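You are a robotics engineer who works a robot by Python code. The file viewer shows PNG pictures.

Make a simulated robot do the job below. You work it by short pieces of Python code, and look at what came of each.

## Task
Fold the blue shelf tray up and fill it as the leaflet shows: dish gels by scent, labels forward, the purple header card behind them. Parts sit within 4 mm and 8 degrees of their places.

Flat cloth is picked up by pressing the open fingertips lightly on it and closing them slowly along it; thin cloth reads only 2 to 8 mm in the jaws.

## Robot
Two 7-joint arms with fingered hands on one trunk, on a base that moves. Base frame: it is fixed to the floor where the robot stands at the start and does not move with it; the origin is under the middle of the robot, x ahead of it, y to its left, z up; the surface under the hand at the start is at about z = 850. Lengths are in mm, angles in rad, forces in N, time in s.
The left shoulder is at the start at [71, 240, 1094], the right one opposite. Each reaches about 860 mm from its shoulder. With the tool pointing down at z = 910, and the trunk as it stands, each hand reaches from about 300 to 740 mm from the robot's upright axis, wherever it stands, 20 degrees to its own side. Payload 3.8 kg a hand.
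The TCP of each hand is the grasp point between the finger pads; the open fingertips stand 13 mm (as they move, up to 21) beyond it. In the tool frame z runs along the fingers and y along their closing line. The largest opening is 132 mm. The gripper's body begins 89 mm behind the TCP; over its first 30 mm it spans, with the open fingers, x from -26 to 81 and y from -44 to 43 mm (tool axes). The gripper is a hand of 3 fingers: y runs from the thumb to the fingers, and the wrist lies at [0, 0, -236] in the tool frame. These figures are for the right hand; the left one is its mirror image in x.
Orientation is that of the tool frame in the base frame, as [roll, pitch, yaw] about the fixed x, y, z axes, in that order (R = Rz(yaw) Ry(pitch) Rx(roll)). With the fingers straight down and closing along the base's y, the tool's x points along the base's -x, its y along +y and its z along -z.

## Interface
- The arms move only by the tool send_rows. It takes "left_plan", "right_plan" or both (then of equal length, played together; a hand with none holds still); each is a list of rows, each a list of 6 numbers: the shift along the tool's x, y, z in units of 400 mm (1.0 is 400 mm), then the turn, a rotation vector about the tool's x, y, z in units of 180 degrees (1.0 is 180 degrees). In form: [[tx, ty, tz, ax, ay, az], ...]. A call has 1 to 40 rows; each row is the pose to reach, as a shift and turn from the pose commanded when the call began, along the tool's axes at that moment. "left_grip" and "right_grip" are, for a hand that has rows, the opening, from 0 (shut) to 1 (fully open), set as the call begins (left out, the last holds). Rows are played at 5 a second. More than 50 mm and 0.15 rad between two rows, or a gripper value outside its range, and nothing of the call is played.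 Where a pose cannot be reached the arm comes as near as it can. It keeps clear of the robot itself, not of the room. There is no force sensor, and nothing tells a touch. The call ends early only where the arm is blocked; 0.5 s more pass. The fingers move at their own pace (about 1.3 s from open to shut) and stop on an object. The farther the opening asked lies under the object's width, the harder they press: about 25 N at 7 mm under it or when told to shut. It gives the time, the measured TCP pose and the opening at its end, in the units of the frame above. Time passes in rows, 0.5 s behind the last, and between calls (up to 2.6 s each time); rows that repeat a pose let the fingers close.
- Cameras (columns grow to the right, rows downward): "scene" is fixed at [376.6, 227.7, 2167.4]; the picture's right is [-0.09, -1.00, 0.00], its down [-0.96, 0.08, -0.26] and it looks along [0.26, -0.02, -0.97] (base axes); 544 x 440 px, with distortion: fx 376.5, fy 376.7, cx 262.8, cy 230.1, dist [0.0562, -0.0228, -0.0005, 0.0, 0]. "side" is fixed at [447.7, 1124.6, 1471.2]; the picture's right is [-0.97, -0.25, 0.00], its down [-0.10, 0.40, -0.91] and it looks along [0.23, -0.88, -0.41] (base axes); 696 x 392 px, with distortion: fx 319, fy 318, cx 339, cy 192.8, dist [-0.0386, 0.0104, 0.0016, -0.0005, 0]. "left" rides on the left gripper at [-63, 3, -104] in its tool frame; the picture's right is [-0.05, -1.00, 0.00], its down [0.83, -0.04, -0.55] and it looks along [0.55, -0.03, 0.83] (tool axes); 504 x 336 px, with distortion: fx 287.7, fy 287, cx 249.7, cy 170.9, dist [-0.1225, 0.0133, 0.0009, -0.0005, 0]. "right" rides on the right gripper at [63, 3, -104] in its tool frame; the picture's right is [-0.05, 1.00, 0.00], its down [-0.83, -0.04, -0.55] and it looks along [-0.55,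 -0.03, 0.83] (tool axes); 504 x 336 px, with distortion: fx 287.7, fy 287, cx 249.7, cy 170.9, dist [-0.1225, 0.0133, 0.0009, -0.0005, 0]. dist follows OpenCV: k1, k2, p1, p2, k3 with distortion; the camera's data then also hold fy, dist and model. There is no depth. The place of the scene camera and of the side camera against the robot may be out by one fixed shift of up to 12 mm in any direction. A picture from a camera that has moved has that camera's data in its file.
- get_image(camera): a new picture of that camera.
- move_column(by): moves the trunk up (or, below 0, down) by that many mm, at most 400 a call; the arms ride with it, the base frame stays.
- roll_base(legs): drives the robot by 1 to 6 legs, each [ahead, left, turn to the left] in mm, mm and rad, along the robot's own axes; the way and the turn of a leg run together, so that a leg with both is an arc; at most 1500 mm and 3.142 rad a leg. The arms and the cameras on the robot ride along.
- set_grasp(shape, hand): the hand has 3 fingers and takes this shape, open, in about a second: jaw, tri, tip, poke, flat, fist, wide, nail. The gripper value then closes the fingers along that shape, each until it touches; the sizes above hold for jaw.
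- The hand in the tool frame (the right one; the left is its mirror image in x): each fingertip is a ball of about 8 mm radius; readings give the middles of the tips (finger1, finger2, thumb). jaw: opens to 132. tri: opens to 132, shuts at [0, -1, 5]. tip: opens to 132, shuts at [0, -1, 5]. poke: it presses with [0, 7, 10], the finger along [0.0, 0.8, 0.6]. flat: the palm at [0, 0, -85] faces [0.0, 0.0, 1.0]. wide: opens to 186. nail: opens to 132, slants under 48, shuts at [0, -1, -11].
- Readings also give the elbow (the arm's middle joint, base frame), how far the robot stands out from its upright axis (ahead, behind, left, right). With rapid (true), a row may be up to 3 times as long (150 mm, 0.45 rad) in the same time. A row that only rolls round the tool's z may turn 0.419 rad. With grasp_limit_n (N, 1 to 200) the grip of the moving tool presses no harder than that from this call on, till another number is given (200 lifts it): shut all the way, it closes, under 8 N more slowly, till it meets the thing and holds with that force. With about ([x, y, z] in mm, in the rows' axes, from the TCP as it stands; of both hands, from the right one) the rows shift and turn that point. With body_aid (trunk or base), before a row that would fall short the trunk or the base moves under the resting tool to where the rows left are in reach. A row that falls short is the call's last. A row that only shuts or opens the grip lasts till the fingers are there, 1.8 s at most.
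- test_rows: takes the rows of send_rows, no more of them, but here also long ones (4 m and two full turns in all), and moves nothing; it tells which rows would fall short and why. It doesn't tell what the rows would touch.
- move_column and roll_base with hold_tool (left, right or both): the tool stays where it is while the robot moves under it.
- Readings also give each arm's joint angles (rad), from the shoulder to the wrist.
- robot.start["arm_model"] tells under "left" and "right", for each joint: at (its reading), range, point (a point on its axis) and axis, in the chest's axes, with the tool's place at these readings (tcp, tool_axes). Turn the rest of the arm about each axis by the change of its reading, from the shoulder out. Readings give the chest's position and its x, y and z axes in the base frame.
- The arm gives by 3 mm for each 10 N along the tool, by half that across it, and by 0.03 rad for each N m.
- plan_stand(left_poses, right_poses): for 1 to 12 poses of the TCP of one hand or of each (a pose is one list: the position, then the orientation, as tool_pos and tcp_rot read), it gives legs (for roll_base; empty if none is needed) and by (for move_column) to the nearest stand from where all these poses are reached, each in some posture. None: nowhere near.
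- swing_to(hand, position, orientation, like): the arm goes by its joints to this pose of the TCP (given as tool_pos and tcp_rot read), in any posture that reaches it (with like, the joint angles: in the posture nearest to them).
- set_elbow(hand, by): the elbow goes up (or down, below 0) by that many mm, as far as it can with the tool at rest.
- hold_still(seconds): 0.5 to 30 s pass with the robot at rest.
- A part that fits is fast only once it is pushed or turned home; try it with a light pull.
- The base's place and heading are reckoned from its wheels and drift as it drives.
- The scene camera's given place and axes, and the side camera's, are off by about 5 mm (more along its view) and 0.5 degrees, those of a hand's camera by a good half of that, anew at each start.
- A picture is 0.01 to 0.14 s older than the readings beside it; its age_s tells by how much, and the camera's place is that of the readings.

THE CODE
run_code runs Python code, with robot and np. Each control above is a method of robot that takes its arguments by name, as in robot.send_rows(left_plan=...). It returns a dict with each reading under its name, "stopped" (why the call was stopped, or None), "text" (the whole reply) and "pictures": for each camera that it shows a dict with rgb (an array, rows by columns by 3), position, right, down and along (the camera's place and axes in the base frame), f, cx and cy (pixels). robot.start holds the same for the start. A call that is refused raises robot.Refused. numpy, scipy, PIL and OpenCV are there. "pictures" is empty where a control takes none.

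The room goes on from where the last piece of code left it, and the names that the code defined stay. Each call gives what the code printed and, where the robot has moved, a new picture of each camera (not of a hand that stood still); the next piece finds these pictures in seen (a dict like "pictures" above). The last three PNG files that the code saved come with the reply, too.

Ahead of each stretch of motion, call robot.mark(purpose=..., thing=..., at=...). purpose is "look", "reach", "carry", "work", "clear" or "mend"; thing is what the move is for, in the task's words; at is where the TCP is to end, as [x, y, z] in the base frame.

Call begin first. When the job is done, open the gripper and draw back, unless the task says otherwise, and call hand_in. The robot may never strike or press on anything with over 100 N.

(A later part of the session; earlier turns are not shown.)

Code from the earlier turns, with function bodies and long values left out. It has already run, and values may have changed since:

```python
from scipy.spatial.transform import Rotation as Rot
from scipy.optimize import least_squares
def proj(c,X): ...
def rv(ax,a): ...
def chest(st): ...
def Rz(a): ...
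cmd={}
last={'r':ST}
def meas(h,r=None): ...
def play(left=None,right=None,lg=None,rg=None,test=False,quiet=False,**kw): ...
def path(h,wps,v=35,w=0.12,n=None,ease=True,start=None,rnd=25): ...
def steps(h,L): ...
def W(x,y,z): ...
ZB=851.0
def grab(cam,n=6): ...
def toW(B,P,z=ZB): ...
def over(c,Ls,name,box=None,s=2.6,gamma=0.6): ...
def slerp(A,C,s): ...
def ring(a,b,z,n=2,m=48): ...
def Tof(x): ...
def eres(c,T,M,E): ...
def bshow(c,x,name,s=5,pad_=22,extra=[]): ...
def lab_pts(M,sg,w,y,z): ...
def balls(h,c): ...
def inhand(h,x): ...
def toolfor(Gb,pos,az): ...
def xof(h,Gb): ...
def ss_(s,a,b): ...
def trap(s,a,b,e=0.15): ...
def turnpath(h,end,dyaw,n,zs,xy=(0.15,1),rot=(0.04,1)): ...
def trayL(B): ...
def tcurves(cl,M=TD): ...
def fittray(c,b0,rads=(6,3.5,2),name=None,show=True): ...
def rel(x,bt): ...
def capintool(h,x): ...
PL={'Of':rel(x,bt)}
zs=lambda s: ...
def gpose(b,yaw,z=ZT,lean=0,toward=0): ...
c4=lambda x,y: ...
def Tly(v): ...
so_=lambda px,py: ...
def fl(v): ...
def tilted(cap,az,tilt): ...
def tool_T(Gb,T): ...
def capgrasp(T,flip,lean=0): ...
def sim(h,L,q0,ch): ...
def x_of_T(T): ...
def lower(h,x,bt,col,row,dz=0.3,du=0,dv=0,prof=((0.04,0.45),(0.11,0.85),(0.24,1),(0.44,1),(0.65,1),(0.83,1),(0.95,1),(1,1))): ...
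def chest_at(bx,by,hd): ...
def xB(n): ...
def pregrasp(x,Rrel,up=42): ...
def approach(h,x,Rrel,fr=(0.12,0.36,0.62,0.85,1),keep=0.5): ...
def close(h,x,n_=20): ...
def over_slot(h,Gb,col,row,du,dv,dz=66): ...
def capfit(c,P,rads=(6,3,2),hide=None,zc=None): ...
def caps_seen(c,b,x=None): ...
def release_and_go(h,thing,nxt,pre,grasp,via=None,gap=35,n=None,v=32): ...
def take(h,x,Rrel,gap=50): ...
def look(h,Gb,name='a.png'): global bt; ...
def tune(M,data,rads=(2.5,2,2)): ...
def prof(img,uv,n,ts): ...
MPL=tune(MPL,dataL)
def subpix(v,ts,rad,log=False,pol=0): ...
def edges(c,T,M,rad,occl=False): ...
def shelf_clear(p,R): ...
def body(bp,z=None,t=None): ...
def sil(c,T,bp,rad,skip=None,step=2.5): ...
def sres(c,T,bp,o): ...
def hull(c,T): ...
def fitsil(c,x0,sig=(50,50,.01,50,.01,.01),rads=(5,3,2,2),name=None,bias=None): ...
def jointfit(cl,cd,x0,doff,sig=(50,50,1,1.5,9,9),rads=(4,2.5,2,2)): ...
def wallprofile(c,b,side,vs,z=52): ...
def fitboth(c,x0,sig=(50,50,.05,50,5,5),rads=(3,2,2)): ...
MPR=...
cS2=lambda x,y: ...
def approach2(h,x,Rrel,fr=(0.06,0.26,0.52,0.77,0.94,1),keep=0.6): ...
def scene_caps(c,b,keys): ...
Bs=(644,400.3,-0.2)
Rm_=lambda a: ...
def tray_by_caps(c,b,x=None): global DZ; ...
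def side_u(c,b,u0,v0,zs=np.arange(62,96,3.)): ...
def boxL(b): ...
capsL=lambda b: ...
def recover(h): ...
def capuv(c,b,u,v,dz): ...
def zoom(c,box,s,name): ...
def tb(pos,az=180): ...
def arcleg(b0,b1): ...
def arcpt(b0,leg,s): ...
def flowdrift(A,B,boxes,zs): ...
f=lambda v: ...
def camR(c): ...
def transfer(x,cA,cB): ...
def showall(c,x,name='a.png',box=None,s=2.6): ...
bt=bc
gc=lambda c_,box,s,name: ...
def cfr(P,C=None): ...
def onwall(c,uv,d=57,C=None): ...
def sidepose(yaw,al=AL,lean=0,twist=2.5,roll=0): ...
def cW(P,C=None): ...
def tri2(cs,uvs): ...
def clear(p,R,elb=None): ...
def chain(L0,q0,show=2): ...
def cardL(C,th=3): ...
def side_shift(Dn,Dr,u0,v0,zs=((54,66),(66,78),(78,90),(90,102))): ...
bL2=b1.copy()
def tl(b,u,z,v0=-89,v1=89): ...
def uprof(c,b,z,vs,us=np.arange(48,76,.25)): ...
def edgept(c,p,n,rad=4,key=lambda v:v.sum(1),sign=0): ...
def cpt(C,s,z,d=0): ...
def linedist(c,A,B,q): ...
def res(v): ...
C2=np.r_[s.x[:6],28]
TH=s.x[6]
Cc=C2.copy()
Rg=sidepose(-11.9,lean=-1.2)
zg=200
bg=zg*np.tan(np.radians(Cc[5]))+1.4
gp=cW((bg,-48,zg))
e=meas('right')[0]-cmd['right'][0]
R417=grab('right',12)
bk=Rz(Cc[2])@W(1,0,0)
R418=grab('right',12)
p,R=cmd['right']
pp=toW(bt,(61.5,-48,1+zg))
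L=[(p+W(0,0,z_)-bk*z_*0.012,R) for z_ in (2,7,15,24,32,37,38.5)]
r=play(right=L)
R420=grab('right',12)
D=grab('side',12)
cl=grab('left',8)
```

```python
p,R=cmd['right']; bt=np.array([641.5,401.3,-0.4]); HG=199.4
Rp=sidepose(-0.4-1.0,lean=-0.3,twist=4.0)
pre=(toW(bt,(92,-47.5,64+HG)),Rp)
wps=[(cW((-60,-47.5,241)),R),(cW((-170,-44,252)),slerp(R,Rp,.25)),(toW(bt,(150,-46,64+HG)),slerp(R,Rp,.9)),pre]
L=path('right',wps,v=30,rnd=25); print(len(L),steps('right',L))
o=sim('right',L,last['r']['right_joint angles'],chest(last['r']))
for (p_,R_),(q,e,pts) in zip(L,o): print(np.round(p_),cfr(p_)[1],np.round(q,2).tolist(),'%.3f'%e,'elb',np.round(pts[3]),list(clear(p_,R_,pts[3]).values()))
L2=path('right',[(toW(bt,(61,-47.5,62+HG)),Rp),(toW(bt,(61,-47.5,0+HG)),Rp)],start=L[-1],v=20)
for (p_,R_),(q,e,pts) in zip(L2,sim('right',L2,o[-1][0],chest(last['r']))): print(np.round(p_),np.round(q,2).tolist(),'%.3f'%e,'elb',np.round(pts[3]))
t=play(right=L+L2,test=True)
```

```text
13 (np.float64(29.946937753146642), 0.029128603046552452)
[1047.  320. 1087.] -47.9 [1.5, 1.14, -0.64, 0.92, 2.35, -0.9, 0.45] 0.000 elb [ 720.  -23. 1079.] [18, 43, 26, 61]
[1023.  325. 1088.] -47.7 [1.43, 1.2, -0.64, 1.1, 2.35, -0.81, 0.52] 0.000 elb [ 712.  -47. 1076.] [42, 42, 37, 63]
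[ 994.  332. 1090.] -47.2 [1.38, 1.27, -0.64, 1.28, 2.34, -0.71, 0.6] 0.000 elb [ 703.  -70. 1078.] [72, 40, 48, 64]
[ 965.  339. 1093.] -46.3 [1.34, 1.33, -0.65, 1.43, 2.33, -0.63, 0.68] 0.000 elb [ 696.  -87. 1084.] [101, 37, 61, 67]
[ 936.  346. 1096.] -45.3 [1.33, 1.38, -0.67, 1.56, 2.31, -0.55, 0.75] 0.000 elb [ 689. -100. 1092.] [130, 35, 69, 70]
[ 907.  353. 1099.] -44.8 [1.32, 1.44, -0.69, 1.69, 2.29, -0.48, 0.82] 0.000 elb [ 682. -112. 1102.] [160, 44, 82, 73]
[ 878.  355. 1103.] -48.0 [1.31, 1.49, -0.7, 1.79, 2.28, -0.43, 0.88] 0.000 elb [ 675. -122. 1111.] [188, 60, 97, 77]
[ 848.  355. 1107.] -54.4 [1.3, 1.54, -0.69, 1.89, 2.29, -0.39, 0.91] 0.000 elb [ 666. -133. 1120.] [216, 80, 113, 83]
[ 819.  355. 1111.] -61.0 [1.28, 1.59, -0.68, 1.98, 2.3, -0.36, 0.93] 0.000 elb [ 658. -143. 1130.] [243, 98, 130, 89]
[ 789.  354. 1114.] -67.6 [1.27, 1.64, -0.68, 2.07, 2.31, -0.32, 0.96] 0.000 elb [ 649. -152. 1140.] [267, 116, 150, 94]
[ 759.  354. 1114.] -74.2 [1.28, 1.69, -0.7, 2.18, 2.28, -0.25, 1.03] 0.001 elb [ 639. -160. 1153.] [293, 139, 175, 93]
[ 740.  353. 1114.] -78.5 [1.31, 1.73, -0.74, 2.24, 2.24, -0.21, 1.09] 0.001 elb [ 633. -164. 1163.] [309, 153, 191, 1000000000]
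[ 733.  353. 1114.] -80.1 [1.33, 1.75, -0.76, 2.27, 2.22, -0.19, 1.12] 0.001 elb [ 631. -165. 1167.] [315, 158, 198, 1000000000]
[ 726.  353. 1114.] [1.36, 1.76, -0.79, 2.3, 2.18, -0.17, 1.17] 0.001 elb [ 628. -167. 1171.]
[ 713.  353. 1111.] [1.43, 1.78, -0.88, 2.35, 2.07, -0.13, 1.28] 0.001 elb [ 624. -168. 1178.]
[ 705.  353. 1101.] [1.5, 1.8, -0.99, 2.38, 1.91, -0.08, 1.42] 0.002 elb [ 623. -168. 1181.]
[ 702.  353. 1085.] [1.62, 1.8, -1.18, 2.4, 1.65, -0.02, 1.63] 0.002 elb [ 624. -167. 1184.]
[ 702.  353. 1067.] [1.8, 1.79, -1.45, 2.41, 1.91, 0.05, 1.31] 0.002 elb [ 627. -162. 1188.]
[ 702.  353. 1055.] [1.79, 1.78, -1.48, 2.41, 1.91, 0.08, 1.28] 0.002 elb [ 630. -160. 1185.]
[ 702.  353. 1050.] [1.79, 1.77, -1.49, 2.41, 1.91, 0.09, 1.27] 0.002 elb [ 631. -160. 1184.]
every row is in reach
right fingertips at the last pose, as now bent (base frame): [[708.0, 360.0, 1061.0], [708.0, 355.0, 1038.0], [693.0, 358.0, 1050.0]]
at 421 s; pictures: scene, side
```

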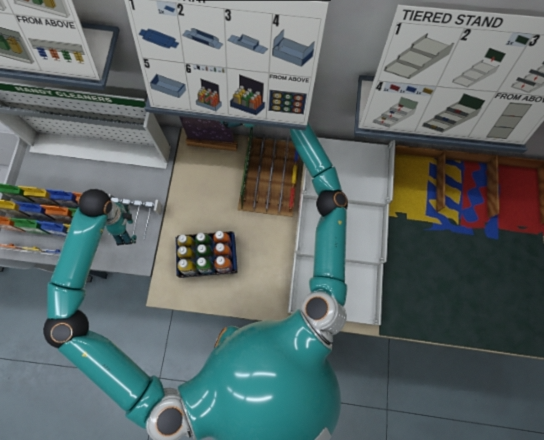

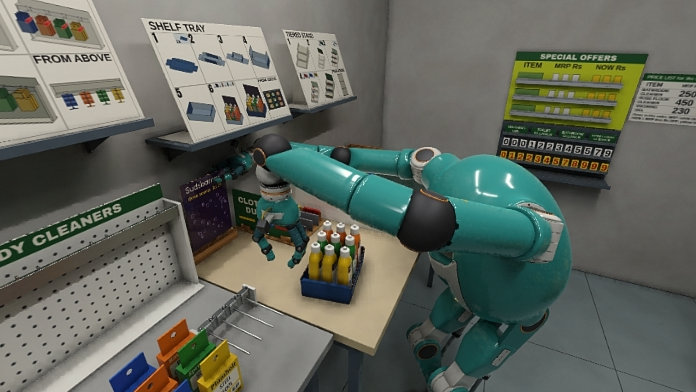

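```python
r=play(right=L)
R424=grab('right',12); D424=grab('side',16); L424=grab('left',16); S424=grab('scene',16); print(r['right_fingertips'])
over(R424,[],'a.png'); over(L424,[],'b.png',(190,120,350,336),4.5); zoom(D424,(260,165,380,310),7,'c.png')
```

```text
t 423.9 stopped None
  right [ 733.6  351.7 1113.4] err [ 0.4 -1.5 -1. ] rot [-0.  -0.1 -0.2] gap 0.0 q [1.35, 1.76, -0.77, 2.27, 2.24, -0.19, 1.1] elb [631.2, -166.6, 1163.9]
[[11.0, 6.1, 4.4], [-11.7, 5.2, 5.5], [0.1, -7.6, 3.1]]
at 424 s; pictures: scene, right, side, a.png, b.png, c.png
```

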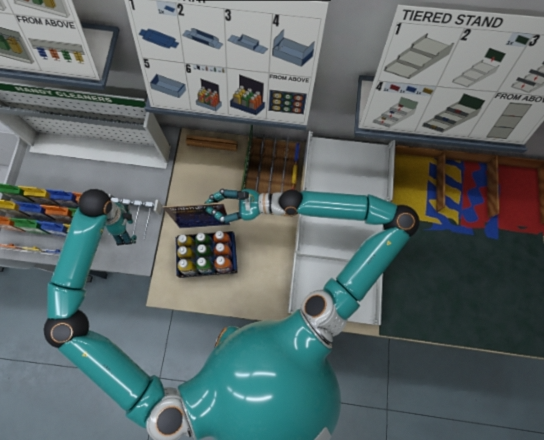

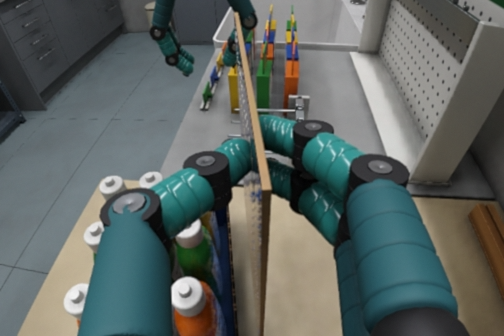

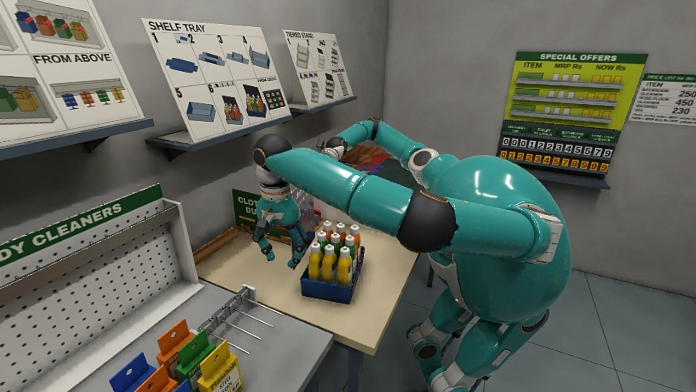

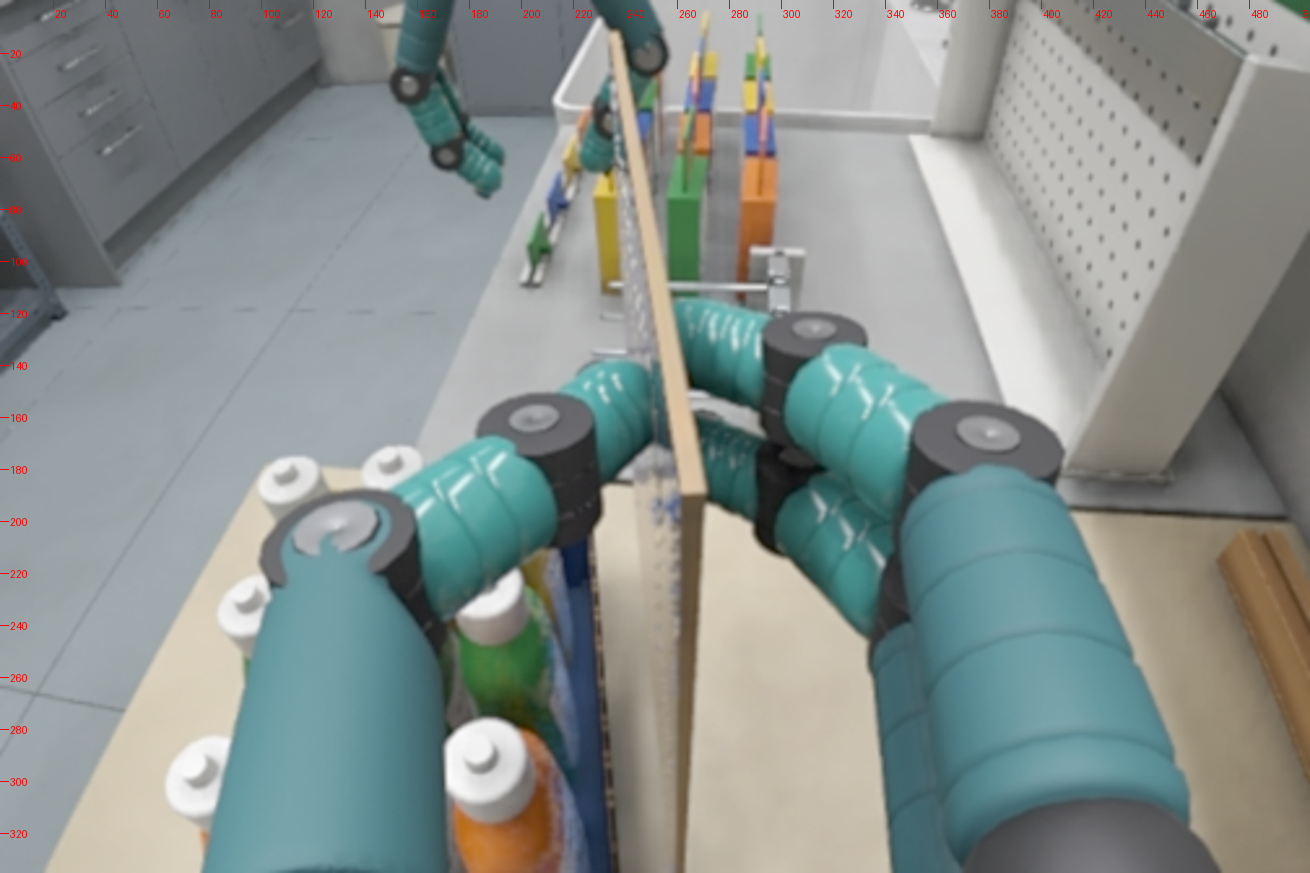

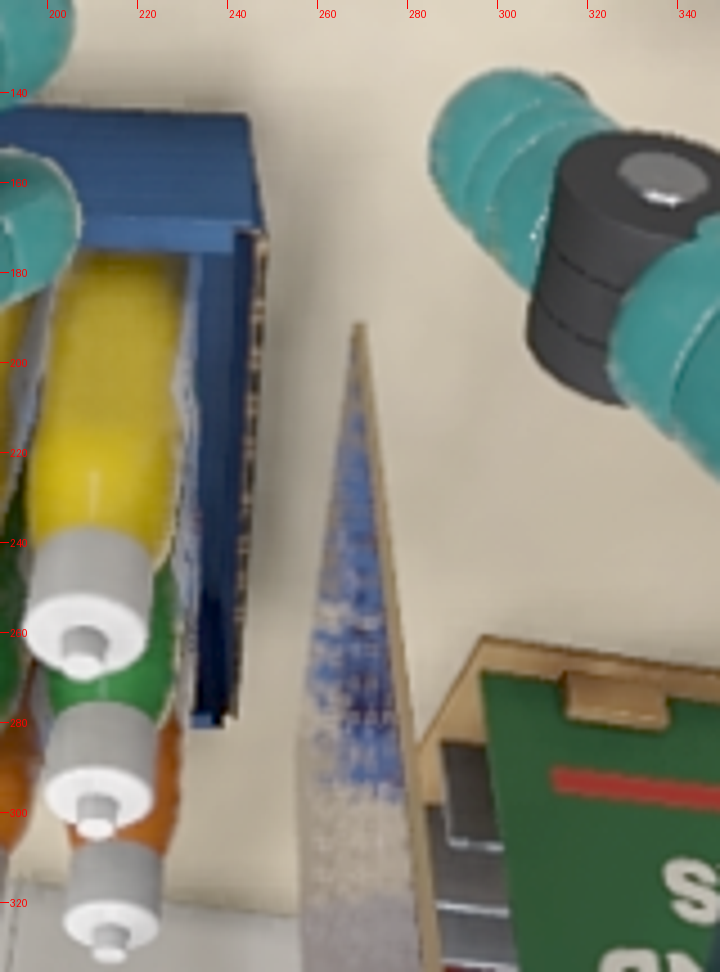

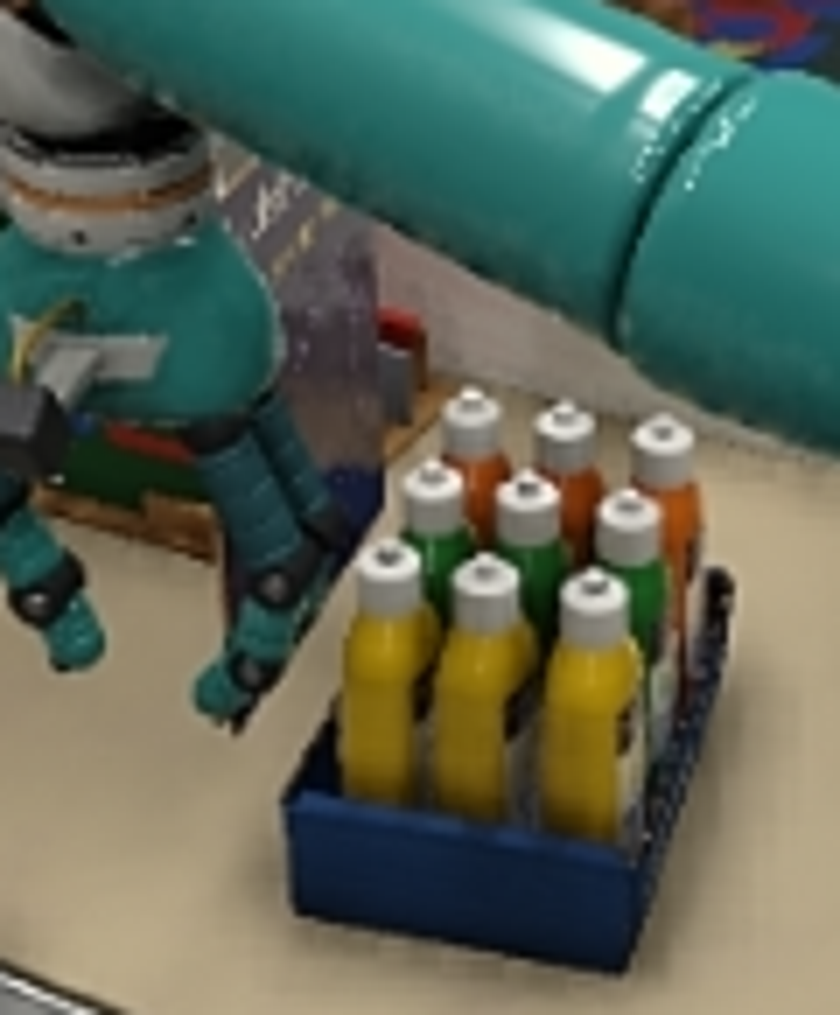

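```python
over(S424,[],'a.png',(155,190,245,285),11,0.6); over(L424,[],'b.png',(235,180,305,336),6.5,0.7); over(R424,[],'c.png',(205,0,290,336),3.2,0.7)
```

```text
at 424 s; pictures: a.png, b.png, c.png
```

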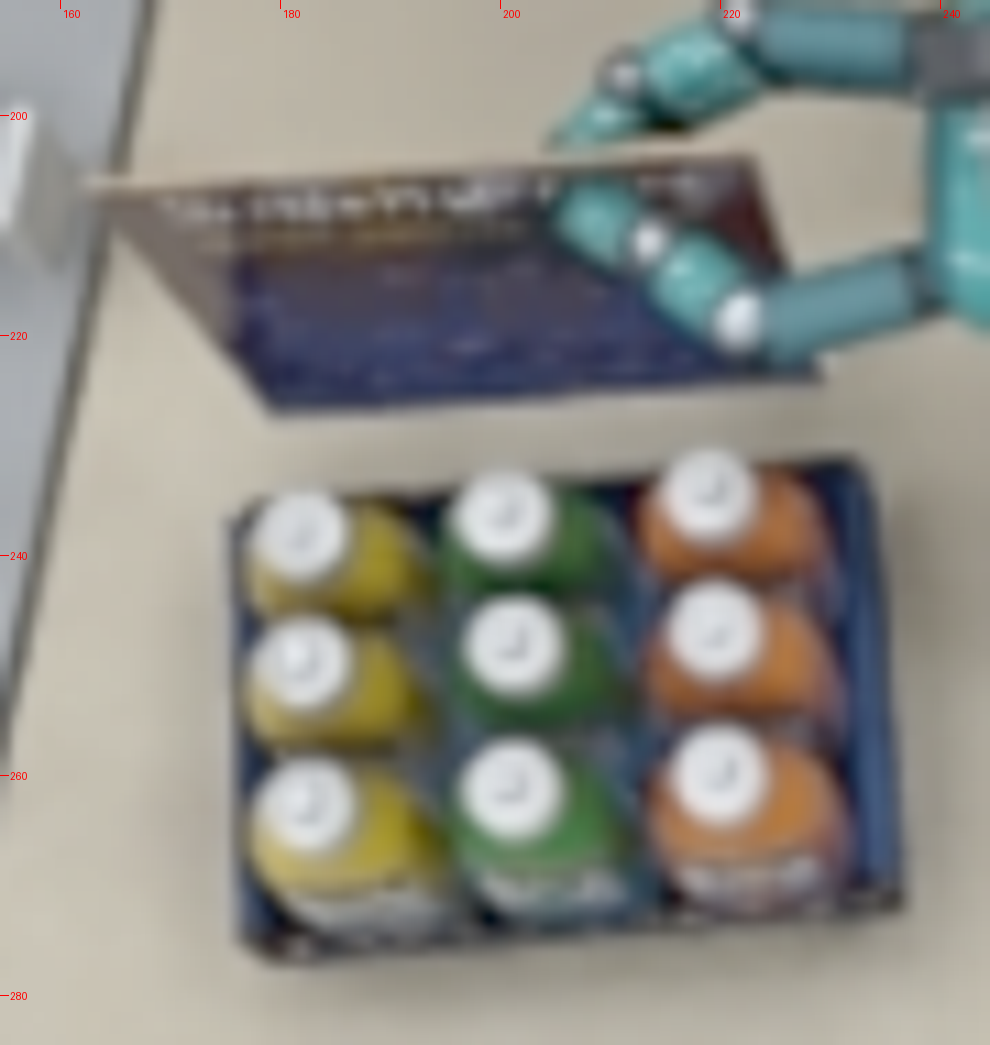

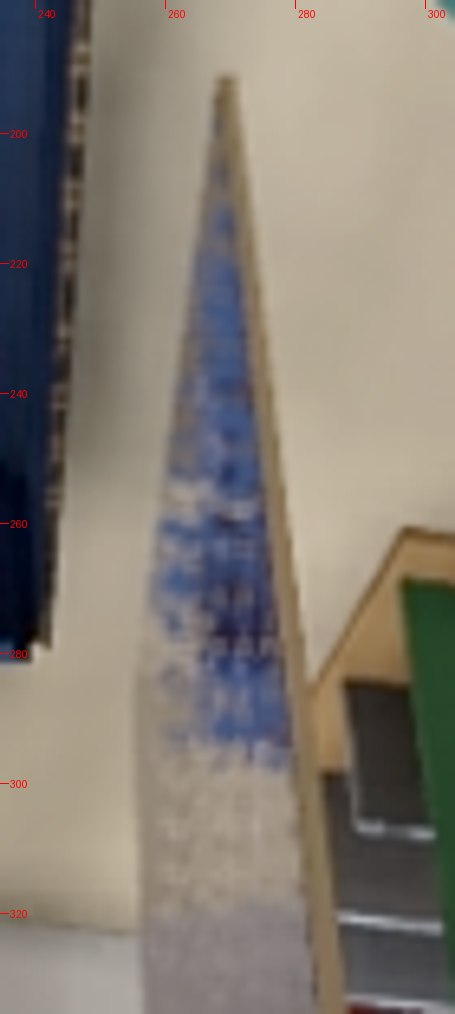

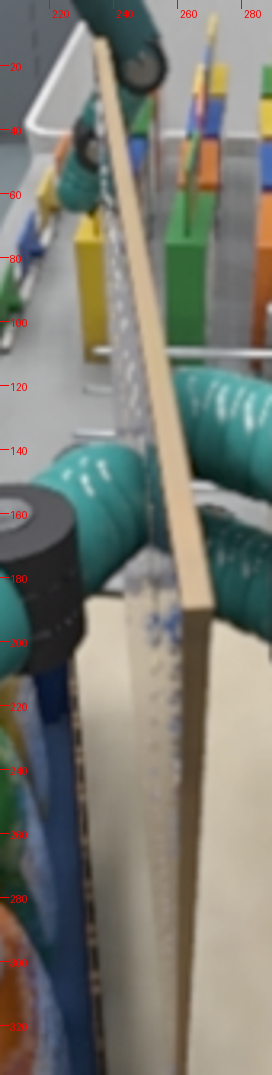

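```python
def camT(c,b,dz=0):
    """camera expressed in the tray's frame"""
    d=dict(c); M=Rz(-b[2]); d['position']=M@(c['position']-W(b[0],b[1],ZB+dz))
    for k in ('right','down','along'): d[k]=M@c[k]
    return d
MP=MPL; bl=tray_by_caps(L424,bL2); DZL=DZ; CL=camT(L424,bl,DZL)
MP=MPR; br=tray_by_caps(R424,bt); DZR=DZ; print(bl,br)
CR=camT(R424,br if br is not None else bt,DZR); CS=camT(S424,Bs); CD=camT(D424,Bs)
CW,CH=172.,225.
def KR(k): return Rz(k[3])@rv([0,1,0],np.radians(k[4]))@rv([1,0,0],np.radians(k[5]))
def kp(k,d,s,h,w=None,H=None): return W(*k[:3])+KR(k)@W(d*TH/2,s*(w or CW)/2,h*(H or CH))
def kL(k,w=None,H=None): return [np.array([kp(k,d,s,h,w,H) for s,h in ((-1,0),(1,0),(1,1),(-1,1),(-1,0))]) for d in (-1,1)]
def dens(Ls,n=15): return [np.vstack([np.linspace(a,b,n) for a,b in zip(L_[:-1],L_[1:])]) for L_ in Ls]
def ldpx(c,A,B,q):
    uv=proj(c,np.linspace(A,B,40)); i=np.clip(np.linalg.norm(uv-q,axis=1).argmin(),0,38); t=uv[i+1]-uv[i]; t/=np.linalg.norm(t); return t[0]*(q[1]-uv[i][1])-t[1]*(q[0]-uv[i][0])
def kfit(P,Ln,k0,free=True):
    def f(v):
        k=v[:6]; w,H=v[6:8]; o=[(w-172)/(1 if free else .01),(H-224)/(2 if free else .01)]
        for c_,key,uv,sg in P: o+=list((proj(c_,kp(k,*key,w,H))-uv)/sg)
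        for c_,ka,kb,uv,sg in Ln: o.append(ldpx(c_,kp(k,*ka,w,H),kp(k,*kb,w,H),np.array(uv,float))/sg)
        return np.array(o)
    s=least_squares(f,np.r_[k0,172,224],loss='soft_l1'); J=s.jac; sd=np.sqrt(np.diag(np.linalg.inv(J.T@J)))
    print('card',np.round(s.x,2).tolist(),'sd',np.round(sd,2).tolist()); print(np.round(s.fun,1)); return s.x
P=[(CL,(0,1,0),(269.3,191),.4),(CS,(-1,1,0),(179.2,227.4),.3),(CS,(-1,-1,0),(229.7,224.1),.3),(CS,(-1,-1,1),(222.8,203.7),.6),(CS,(0,1,1),(162.2,206.1),.7),
   (CR,(0,-1,1),(266.2,189.4),4),(CR,(0,1,1),(235.7,11.3),3)]
Ln=[(CL,(-1,1,0),(-1,1,1),(279.3,300),.5),(CL,(-1,1,0),(-1,1,1),(283.3,334),.5),(CL,(1,1,0),(1,1,1),(287.8,330),.5),(CL,(1,1,0),(1,1,1),(278.6,260),.5),
    (CL,(-1,-1,0),(-1,-1,1),(255.6,300),.5),(CL,(-1,-1,0),(-1,-1,1),(256.8,333),.5),(CL,(-1,-1,0),(-1,1,0),(261.7,240),.6),(CL,(-1,-1,0),(-1,1,0),(257.8,270),.6),(CL,(-1,-1,0),(-1,1,0),(265.6,210),.6)]
k=kfit(P,Ln,[92,0,62,1,0,0])
def boxT(): return [Rz(-bt[2]).dot((L_-W(bt[0],bt[1],ZB)).T).T for L_ in boxL(bt)]
capsT=lambda:[W(*PL[q][:2],0.3)+ring(12.1,12.1,143.5) for q in PL]
over(CS,dens(kL(k[:6],*k[6:]))+boxT()+capsT(),'a.png',(155,190,245,285),11,0.6); over(CL,dens(kL(k[:6],*k[6:]))+boxT(),'b.png',(215,135,305,336),5,0.7); over(CD,dens(kL(k[:6],*k[6:]))+boxT(),'c.png',(260,165,380,310),7)
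```

```text
caps ['Of', 'Om', 'Gm', 'Ob', 'Yb', 'Gb', 'Ym'] [640.2 401.1  -1.3] res [ 0.   0.1  0.2 -0.3  0.   0.2  0.2  0.6 -0.3 -0.1  0.3 -0.4 -0.3 -0. ]
  caps ['Of', 'Gf', 'Yf', 'Ob', 'Gb', 'Ym'] [643.4 401.8   1.7] res [ 0.5 -0.3  0.6 -0.1 -0.9  0.3  0.2  0.1  0.2 -0.5 -0.5  0.4]
[640.2 401.1  -0.4] [643.4 401.8  -0.4]
card [91.26, -3.35, 68.74, -0.57, 0.4, -0.09, 171.54, 219.5] sd [0.3, 0.7, 1.06, 0.16, 0.16, 0.37, 0.87, 2.22]
[-0.5 -2.3  0.4 -0.  -0.2  1.7  0.6  0.8  0.9 -1.4  0.3  0.7  0.  -0.8 -0.2 -0.2  0.9 -0.1 -1.6  0.7  0.3  0.1  0.1  0.4 -0. ]
Traceback (most recent call last):
  File "code263", line 31, in <module>
    over(CS,dens(kL(k[:6],*k[6:]))+boxT()+capsT(),'a.png',(155,190,245,285),11,0.6); over(CL,dens(kL(k[:6],*k[6:]))+boxT(),'b.png',(215,135,305,336),5,0.7); over(CD,dens(kL(k[:6],*k[6:]))+boxT(),'c.png',(260,165,380,310),7)
    ~~~~^^^^^^^^^^^^^^^^^^^^^^^^^^^^^^^^^^^^^^^^^^^^^^^^^^^^^^^^^^^^^^^^^^^^^^^^^^^
  File "code39", line 13, in over
    box=box or (0,0,c['rgb'].shape[1],c['rgb'].shape[0]); gcrop(c,*box,s,name,gamma,step=20,lines=plines(c,Ls))
                                                                                                  ~~~~~~^^^^^^
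  File "code39", line 8, in plines
    P=dens(L); P=P[vis(c,P)]
                   ~~~^^^^^
  File "code39", line 4, in vis
    P=np.atleast_2d(P); Y=(P-c['position'])@Rof(c).T; return (Y[:,2]>15)&((Y[:,0]**2+Y[:,1]**2)<2.0*Y[:,2]**2)
                           ~^~~~~~~~~~~~~~
ValueError: operands could not be broadcast together with shapes (60,2,15) (3,)
at 424 s; pictures: none, as the robot has not moved
```

```python
def dens(L_,step=4):
    L_=np.array(L_,float); return np.vstack([np.linspace(a,b,max(2,int(np.linalg.norm(b-a)/step)+1)) for a,b in zip(L_[:-1],L_[1:])])
over(CS,kL(k[:6],*k[6:])+boxT()+capsT(),'a.png',(155,190,245,285),11,0.6); over(CL,kL(k[:6],*k[6:])+boxT(),'b.png',(215,135,305,336),5,0.7); over(CD,kL(k[:6],*k[6:])+boxT(),'c.png',(260,165,380,310),7)
print(boxT())
```

```text
[array([[ 69.5,  95.6,  -2.6],
       [ 71.3,  95.6,  52. ],
       [ 71.3, -95.6,  52. ],
       [ 69.5, -95.6,  -2.6],
       [ 69.5,  95.6,  -2.6]]), array([[ 65. ,  99. ,  -2.6],
       [ 65. ,  99.5,  54. ],
       [-65. ,  99.5,  54. ],
       [-65. ,  99. ,  -2.6],
       [ 65. ,  99. ,  -2.6]]), array([[-69.5,  95.6,  -2.6],
       [-71.3,  95.6,  52. ],
       [-71.3, -95.6,  52. ],
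       [-69.5, -95.6,  -2.6],
       [-69.5,  95.6,  -2.6]]), array([[ 65. , -99. ,  -2.6],
       [ 65. , -99.5,  54. ],
       [-65. , -99.5,  54. ],
       [-65. , -99. ,  -2.6],
       [ 65. , -99. ,  -2.6]])]
at 424 s; pictures: a.png, b.png, c.png
```

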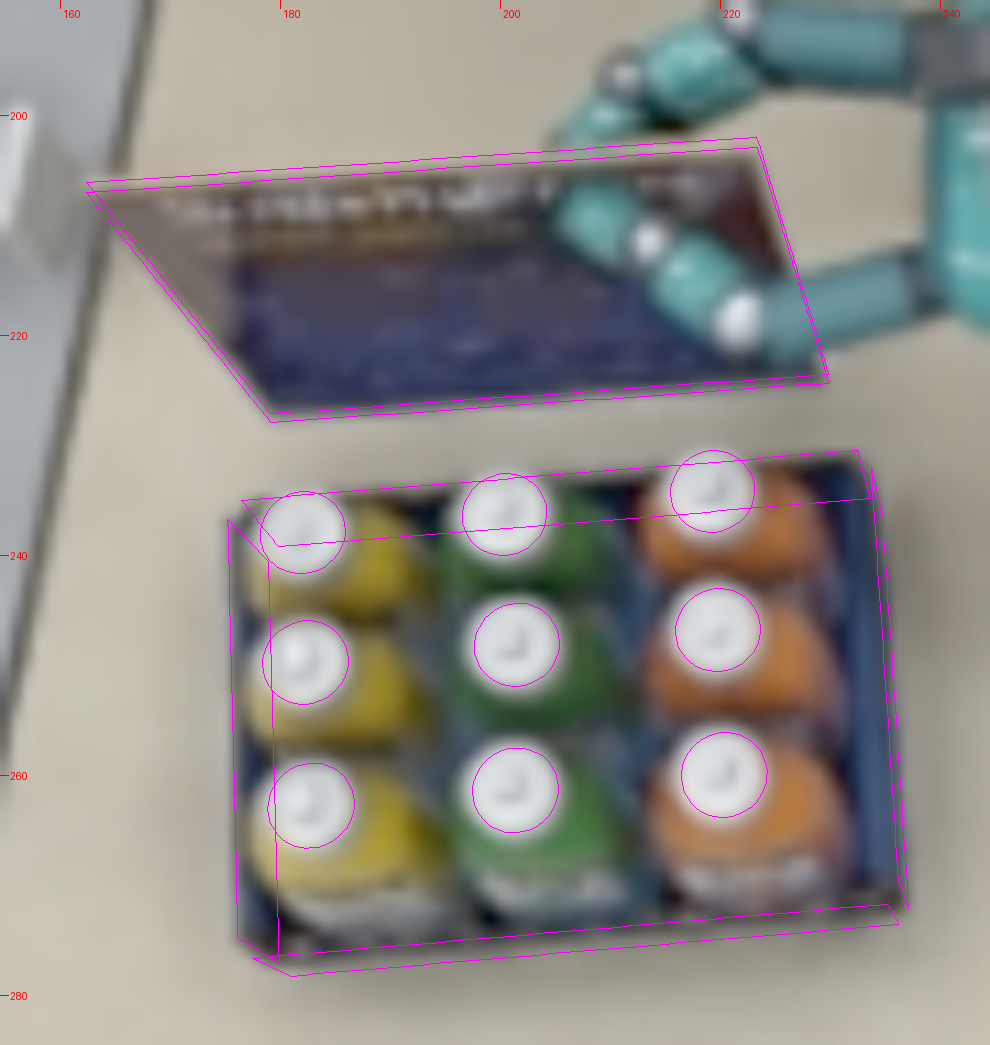

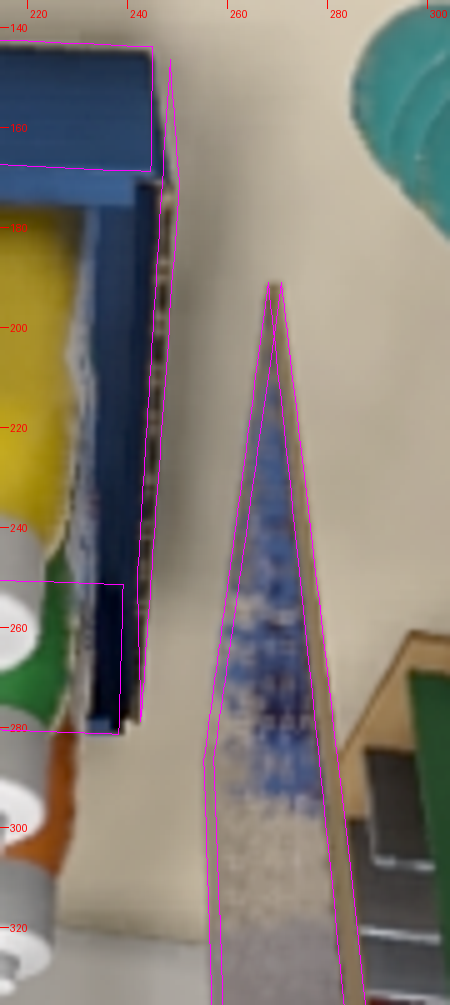

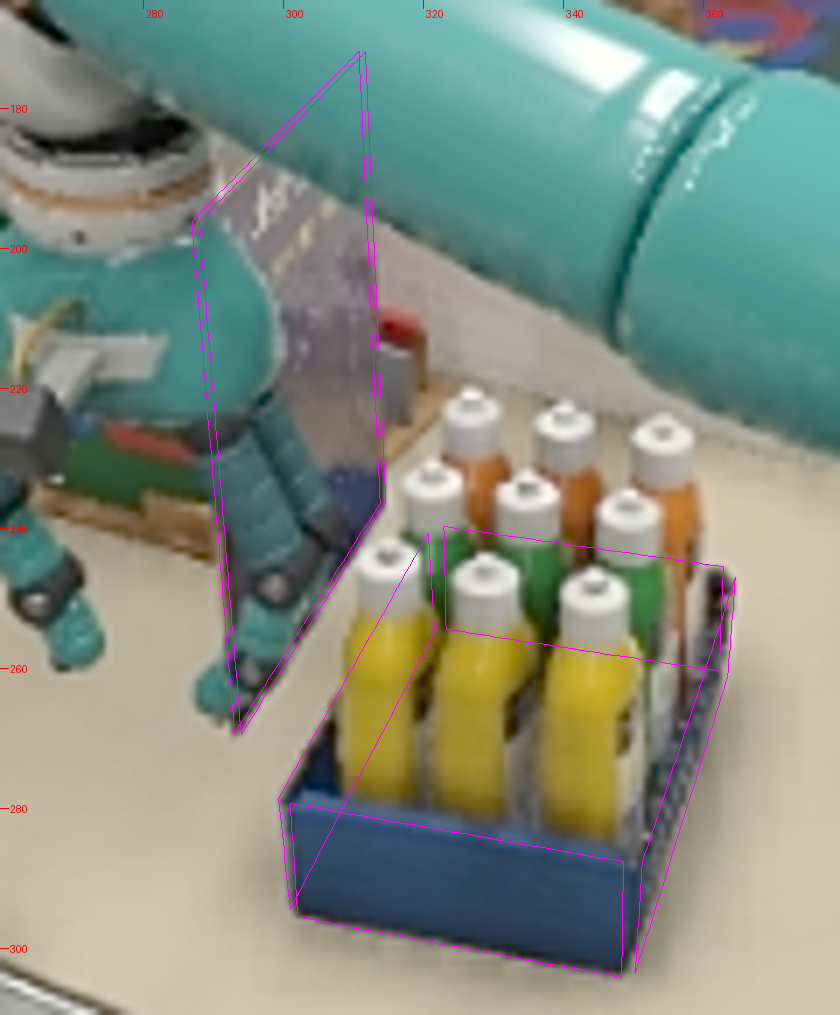

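```python
robot.mark(purpose='carry',thing='purple header card',at=np.round(toW(bt,(60,-46,194.5)),1).tolist())
p0,R0=meas('right')
r=robot.set_elbow(hand='right',by=-85); last['r']=r; print(r['stopped'],r['right_joint angles'],r['right_elbow'],np.round(meas('right')[0]-p0,1),np.round(np.degrees(Rot.from_matrix(meas('right')[1]@R0.T).as_rotvec()),2))
cmd['right']=recover('right')
R425=grab('right',8); L425=grab('left',12); S425=grab('scene',12)
bl=tray_by_caps(L425,bL2); CL=camT(L425,bl,DZ)
over(CL,kL(k[:6],*k[6:]),'b.png',(215,135,305,336),5,0.7); over(camT(S425,Bs),kL(k[:6],*k[6:]),'a.png',(155,190,245,285),11,0.6)
```

```text
None [0.922, 1.511, -0.194, 2.243, 1.78, -0.456, 1.478] [644.8, -159.8, 1085.7] [0.3 0.1 0.1] [0.1 0.  0.1]
right 7 [ 733.   353.1 1114.8] fit 0.5 vs measured [-0.9  1.3  1.3] [-0.   0.1  0.2]
  caps ['Of', 'Om', 'Gm', 'Ob', 'Yb', 'Gb', 'Ym'] [640.3 400.1  -0.2] res [-0.3 -0.   0.3 -0.3  0.2  0.3  0.3  0.7 -0.4 -0.1  0.3 -0.5 -0.4  0. ]
at 425 s; pictures: scene, side, b.png, a.png
```

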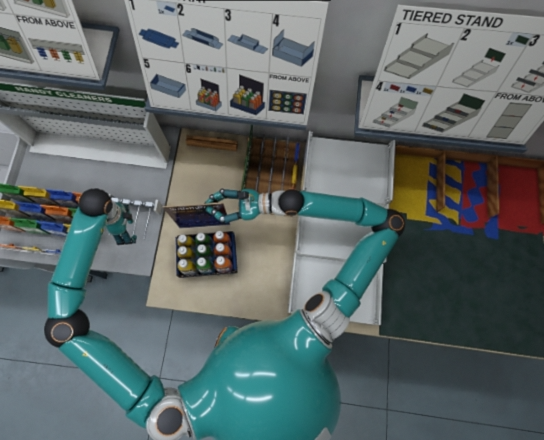

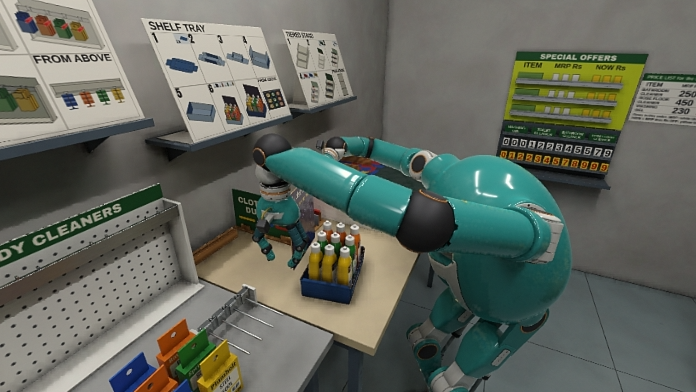

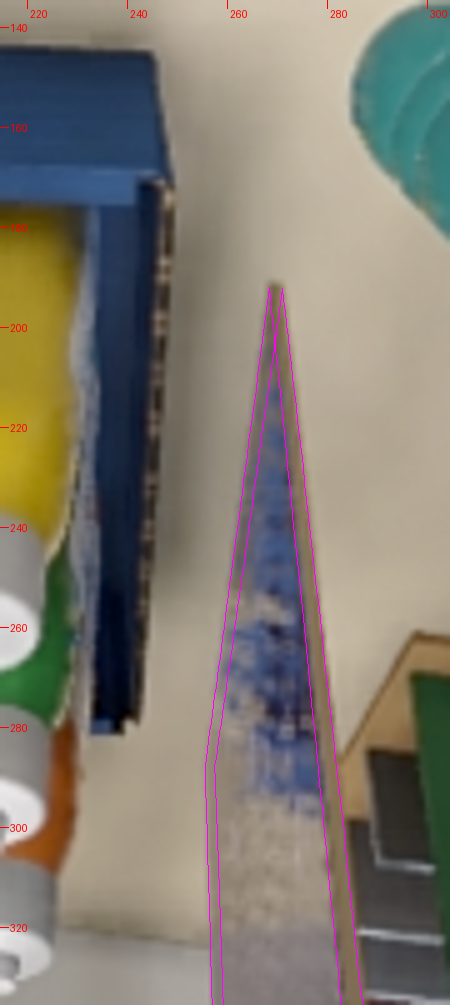

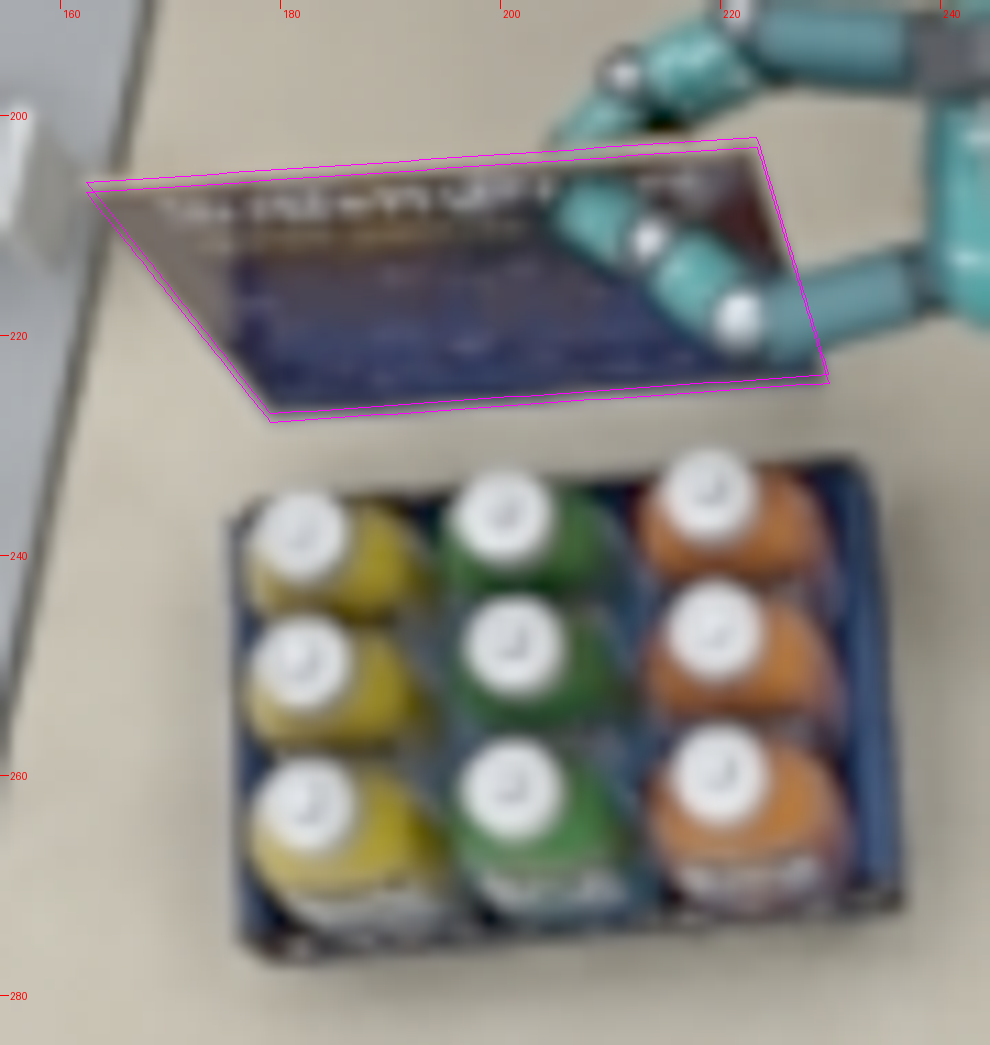

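```python
def kW(k): return (toW(bt,k[:3]),Rz(bt[2])@KR(k))
def kin(k):
    p,R=meas('right'); T=kW(k); return (R.T@(T[0]-p),R.T@T[1])
def know(G):
    p,R=meas('right'); P=Rz(-bt[2])@(p+R@G[0]-W(bt[0],bt[1],ZB)); e=Rot.from_matrix(Rz(-bt[2])@R@G[1]).as_euler('ZYX',degrees=True); return np.r_[P,e]
def kgo(k,kt,prof,keep=0.5):
    G=kin(k); T=kW(kt); Rd=T[1]@G[1].T; pd=T[0]-Rd@G[0]; pm,Rm=meas('right'); pc,Rc_=cmd['right']
    pe=pd+keep*(pc-pm); Re=Rd@Rm.T@Rc_
    print('shift',np.round(pe-pc,1),'turn',np.round(np.degrees(Rot.from_matrix(Re@Rc_.T).as_rotvec()),2)); L=[]
    for a,f_ in prof:
        p=pc+a*(pe-pc); p[2]=pc[2]+f_*(pe[2]-pc[2]); L.append((p,slerp(Rc_,Re,a)))
    return L,G
KW,KH=171.6,220.
L,G=kgo(k[:6],np.array([63.0,0,63,-1.0,-0.1,0]),((.1,.05),(.33,.2),(.6,.45),(.82,.7),(.95,.9),(1,1)))
r=play(right=L)
def views(kk):
    global CL,CS,CR,CD,bl
    global MP
    MP=MPL; l_=grab('left',14); bl=tray_by_caps(l_,bL2); CL=camT(l_,bl,DZ); CS=camT(grab('scene',12),Bs); CD=camT(grab('side',12),Bs); r_=grab('right',10); CR=camT(r_,br,DZR)
    over(CL,kL(kk,KW,KH),'a.png',(205,135,285,336),5,0.6); over(CL,[],'b.png',(205,135,285,336),5,0.6); over(CS,kL(kk,KW,KH),'c.png',(155,195,245,285),11,0.6)
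kk=know(G); print(np.round(kk,2)); views(kk)
```

```text
shift [-29.8   2.6  -6.4] turn [ 0.1 -0.5 -0.4]
t 427.0 stopped None
  right [ 703.1  355.8 1108. ] err [-0.1  0.1 -0.3] rot [-0.1 -0.   0.1] gap 0.0 q [0.93, 1.57, -0.24, 2.36, 1.57, -0.37, 1.72] elb [636.4, -166.6, 1101.8]
[62.   0.3 63.2 -0.6 -0.1 -0.1]
  caps ['Of', 'Om', 'Gm', 'Ob', 'Yb', 'Gb', 'Ym'] [640.6 400.6  -1.7] res [-0.1  0.   0.2 -0.1  0.1  0.2  0.6  0.7 -0.7 -0.2  0.3 -0.4 -0.4 -0.2]
at 427 s; pictures: scene, right, side, a.png, b.png, c.png
```

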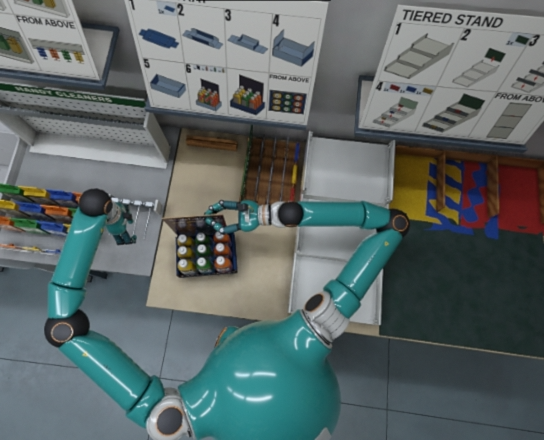

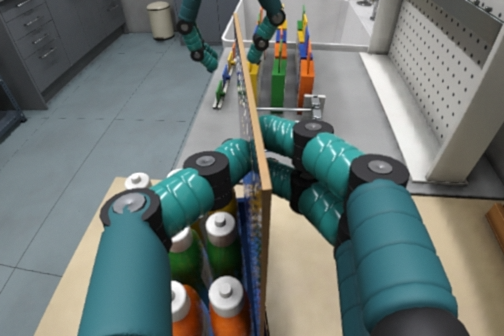

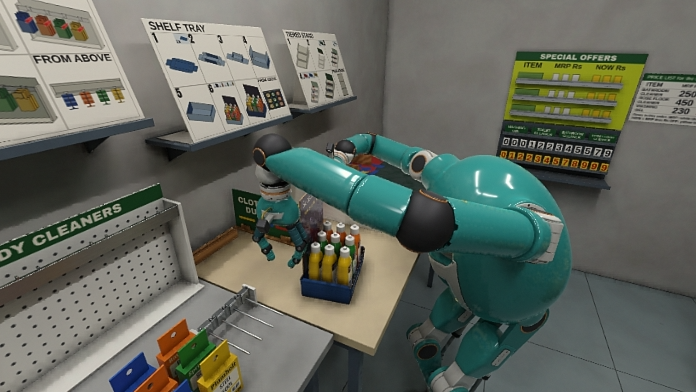

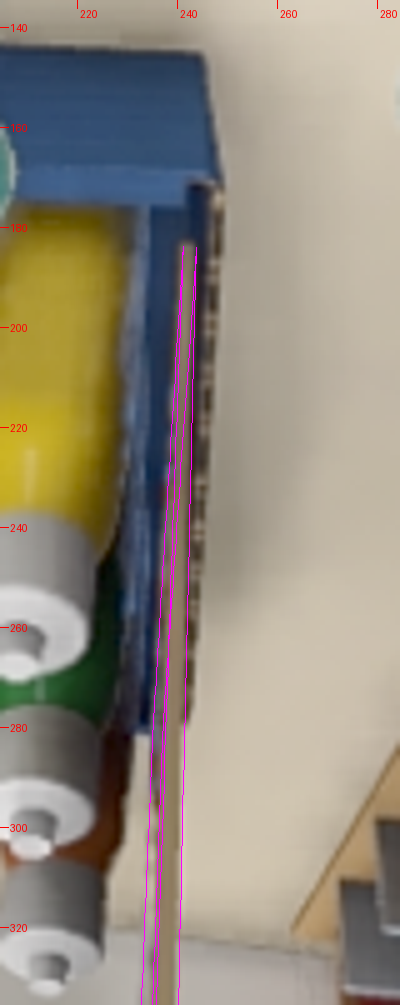

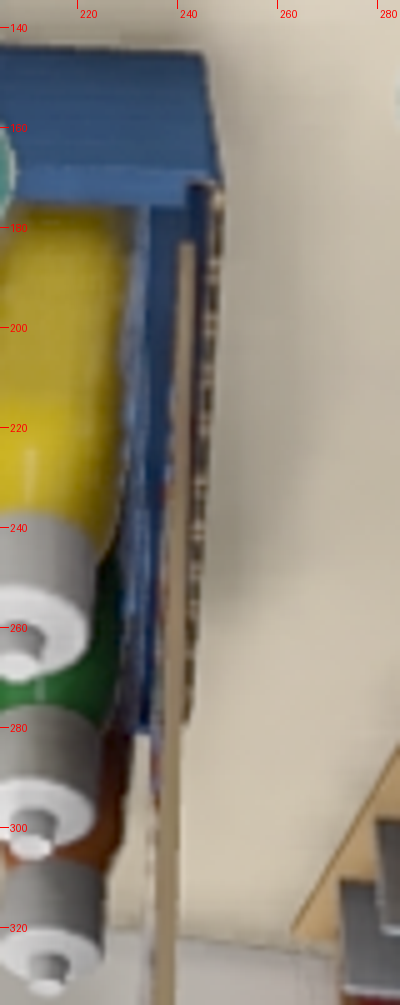

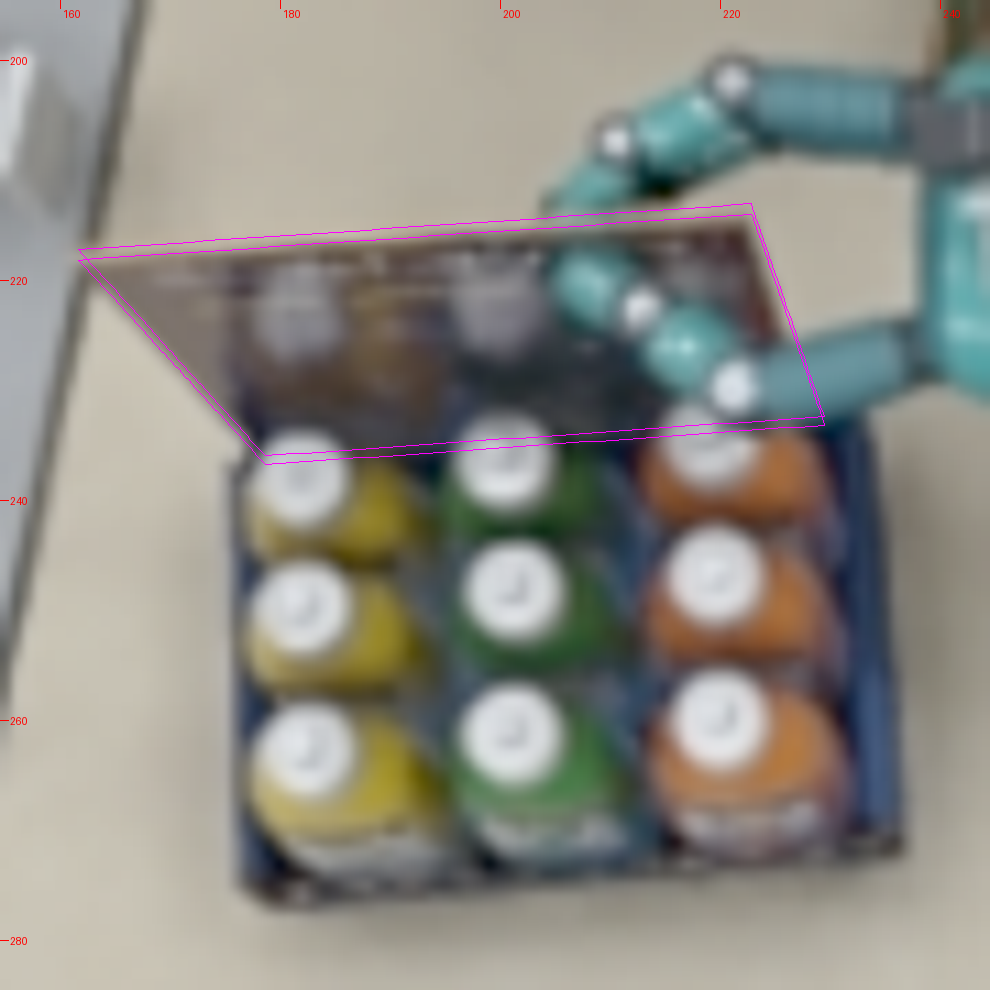

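```python
kk=kk+np.array([-0.3,0.2,0,0,0,0])
L,G=kgo(kk,np.array([61.6,0,8,-1.1,-0.5,0]),((.1,.04),(.2,.12),(.3,.23),(.45,.38),(.6,.56),(.8,.74),(.95,.89),(1,.97),(1,1)))
r=play(right=L)
kk=know(G); print(np.round(kk,2)); views(kk)
```

```text
shift [ -2.1  -0.9 -55.5] turn [ 0.1 -0.5 -0.5]
t 429.0 stopped None
  right [ 701.1  354.3 1053.9] err [-0.  -0.6  1. ] rot [-0.1 -0.1  0.1] gap 0.0 q [0.79, 1.51, -0.28, 2.39, 1.33, -0.3, 1.78] elb [633.5, -171.6, 1075.1]
[61.7 -0.5  9.2 -1.2 -0.5  0. ]
  caps ['Of', 'Om', 'Gm', 'Ob', 'Yb', 'Gb', 'Ym'] [640.7 400.5  -1.7] res [-0.1  0.2  0.2 -0.   0.   0.2  0.6  0.7 -0.5 -0.3  0.3 -0.7 -0.4 -0. ]
at 429 s; pictures: scene, right, side, a.png, b.png, c.png
```

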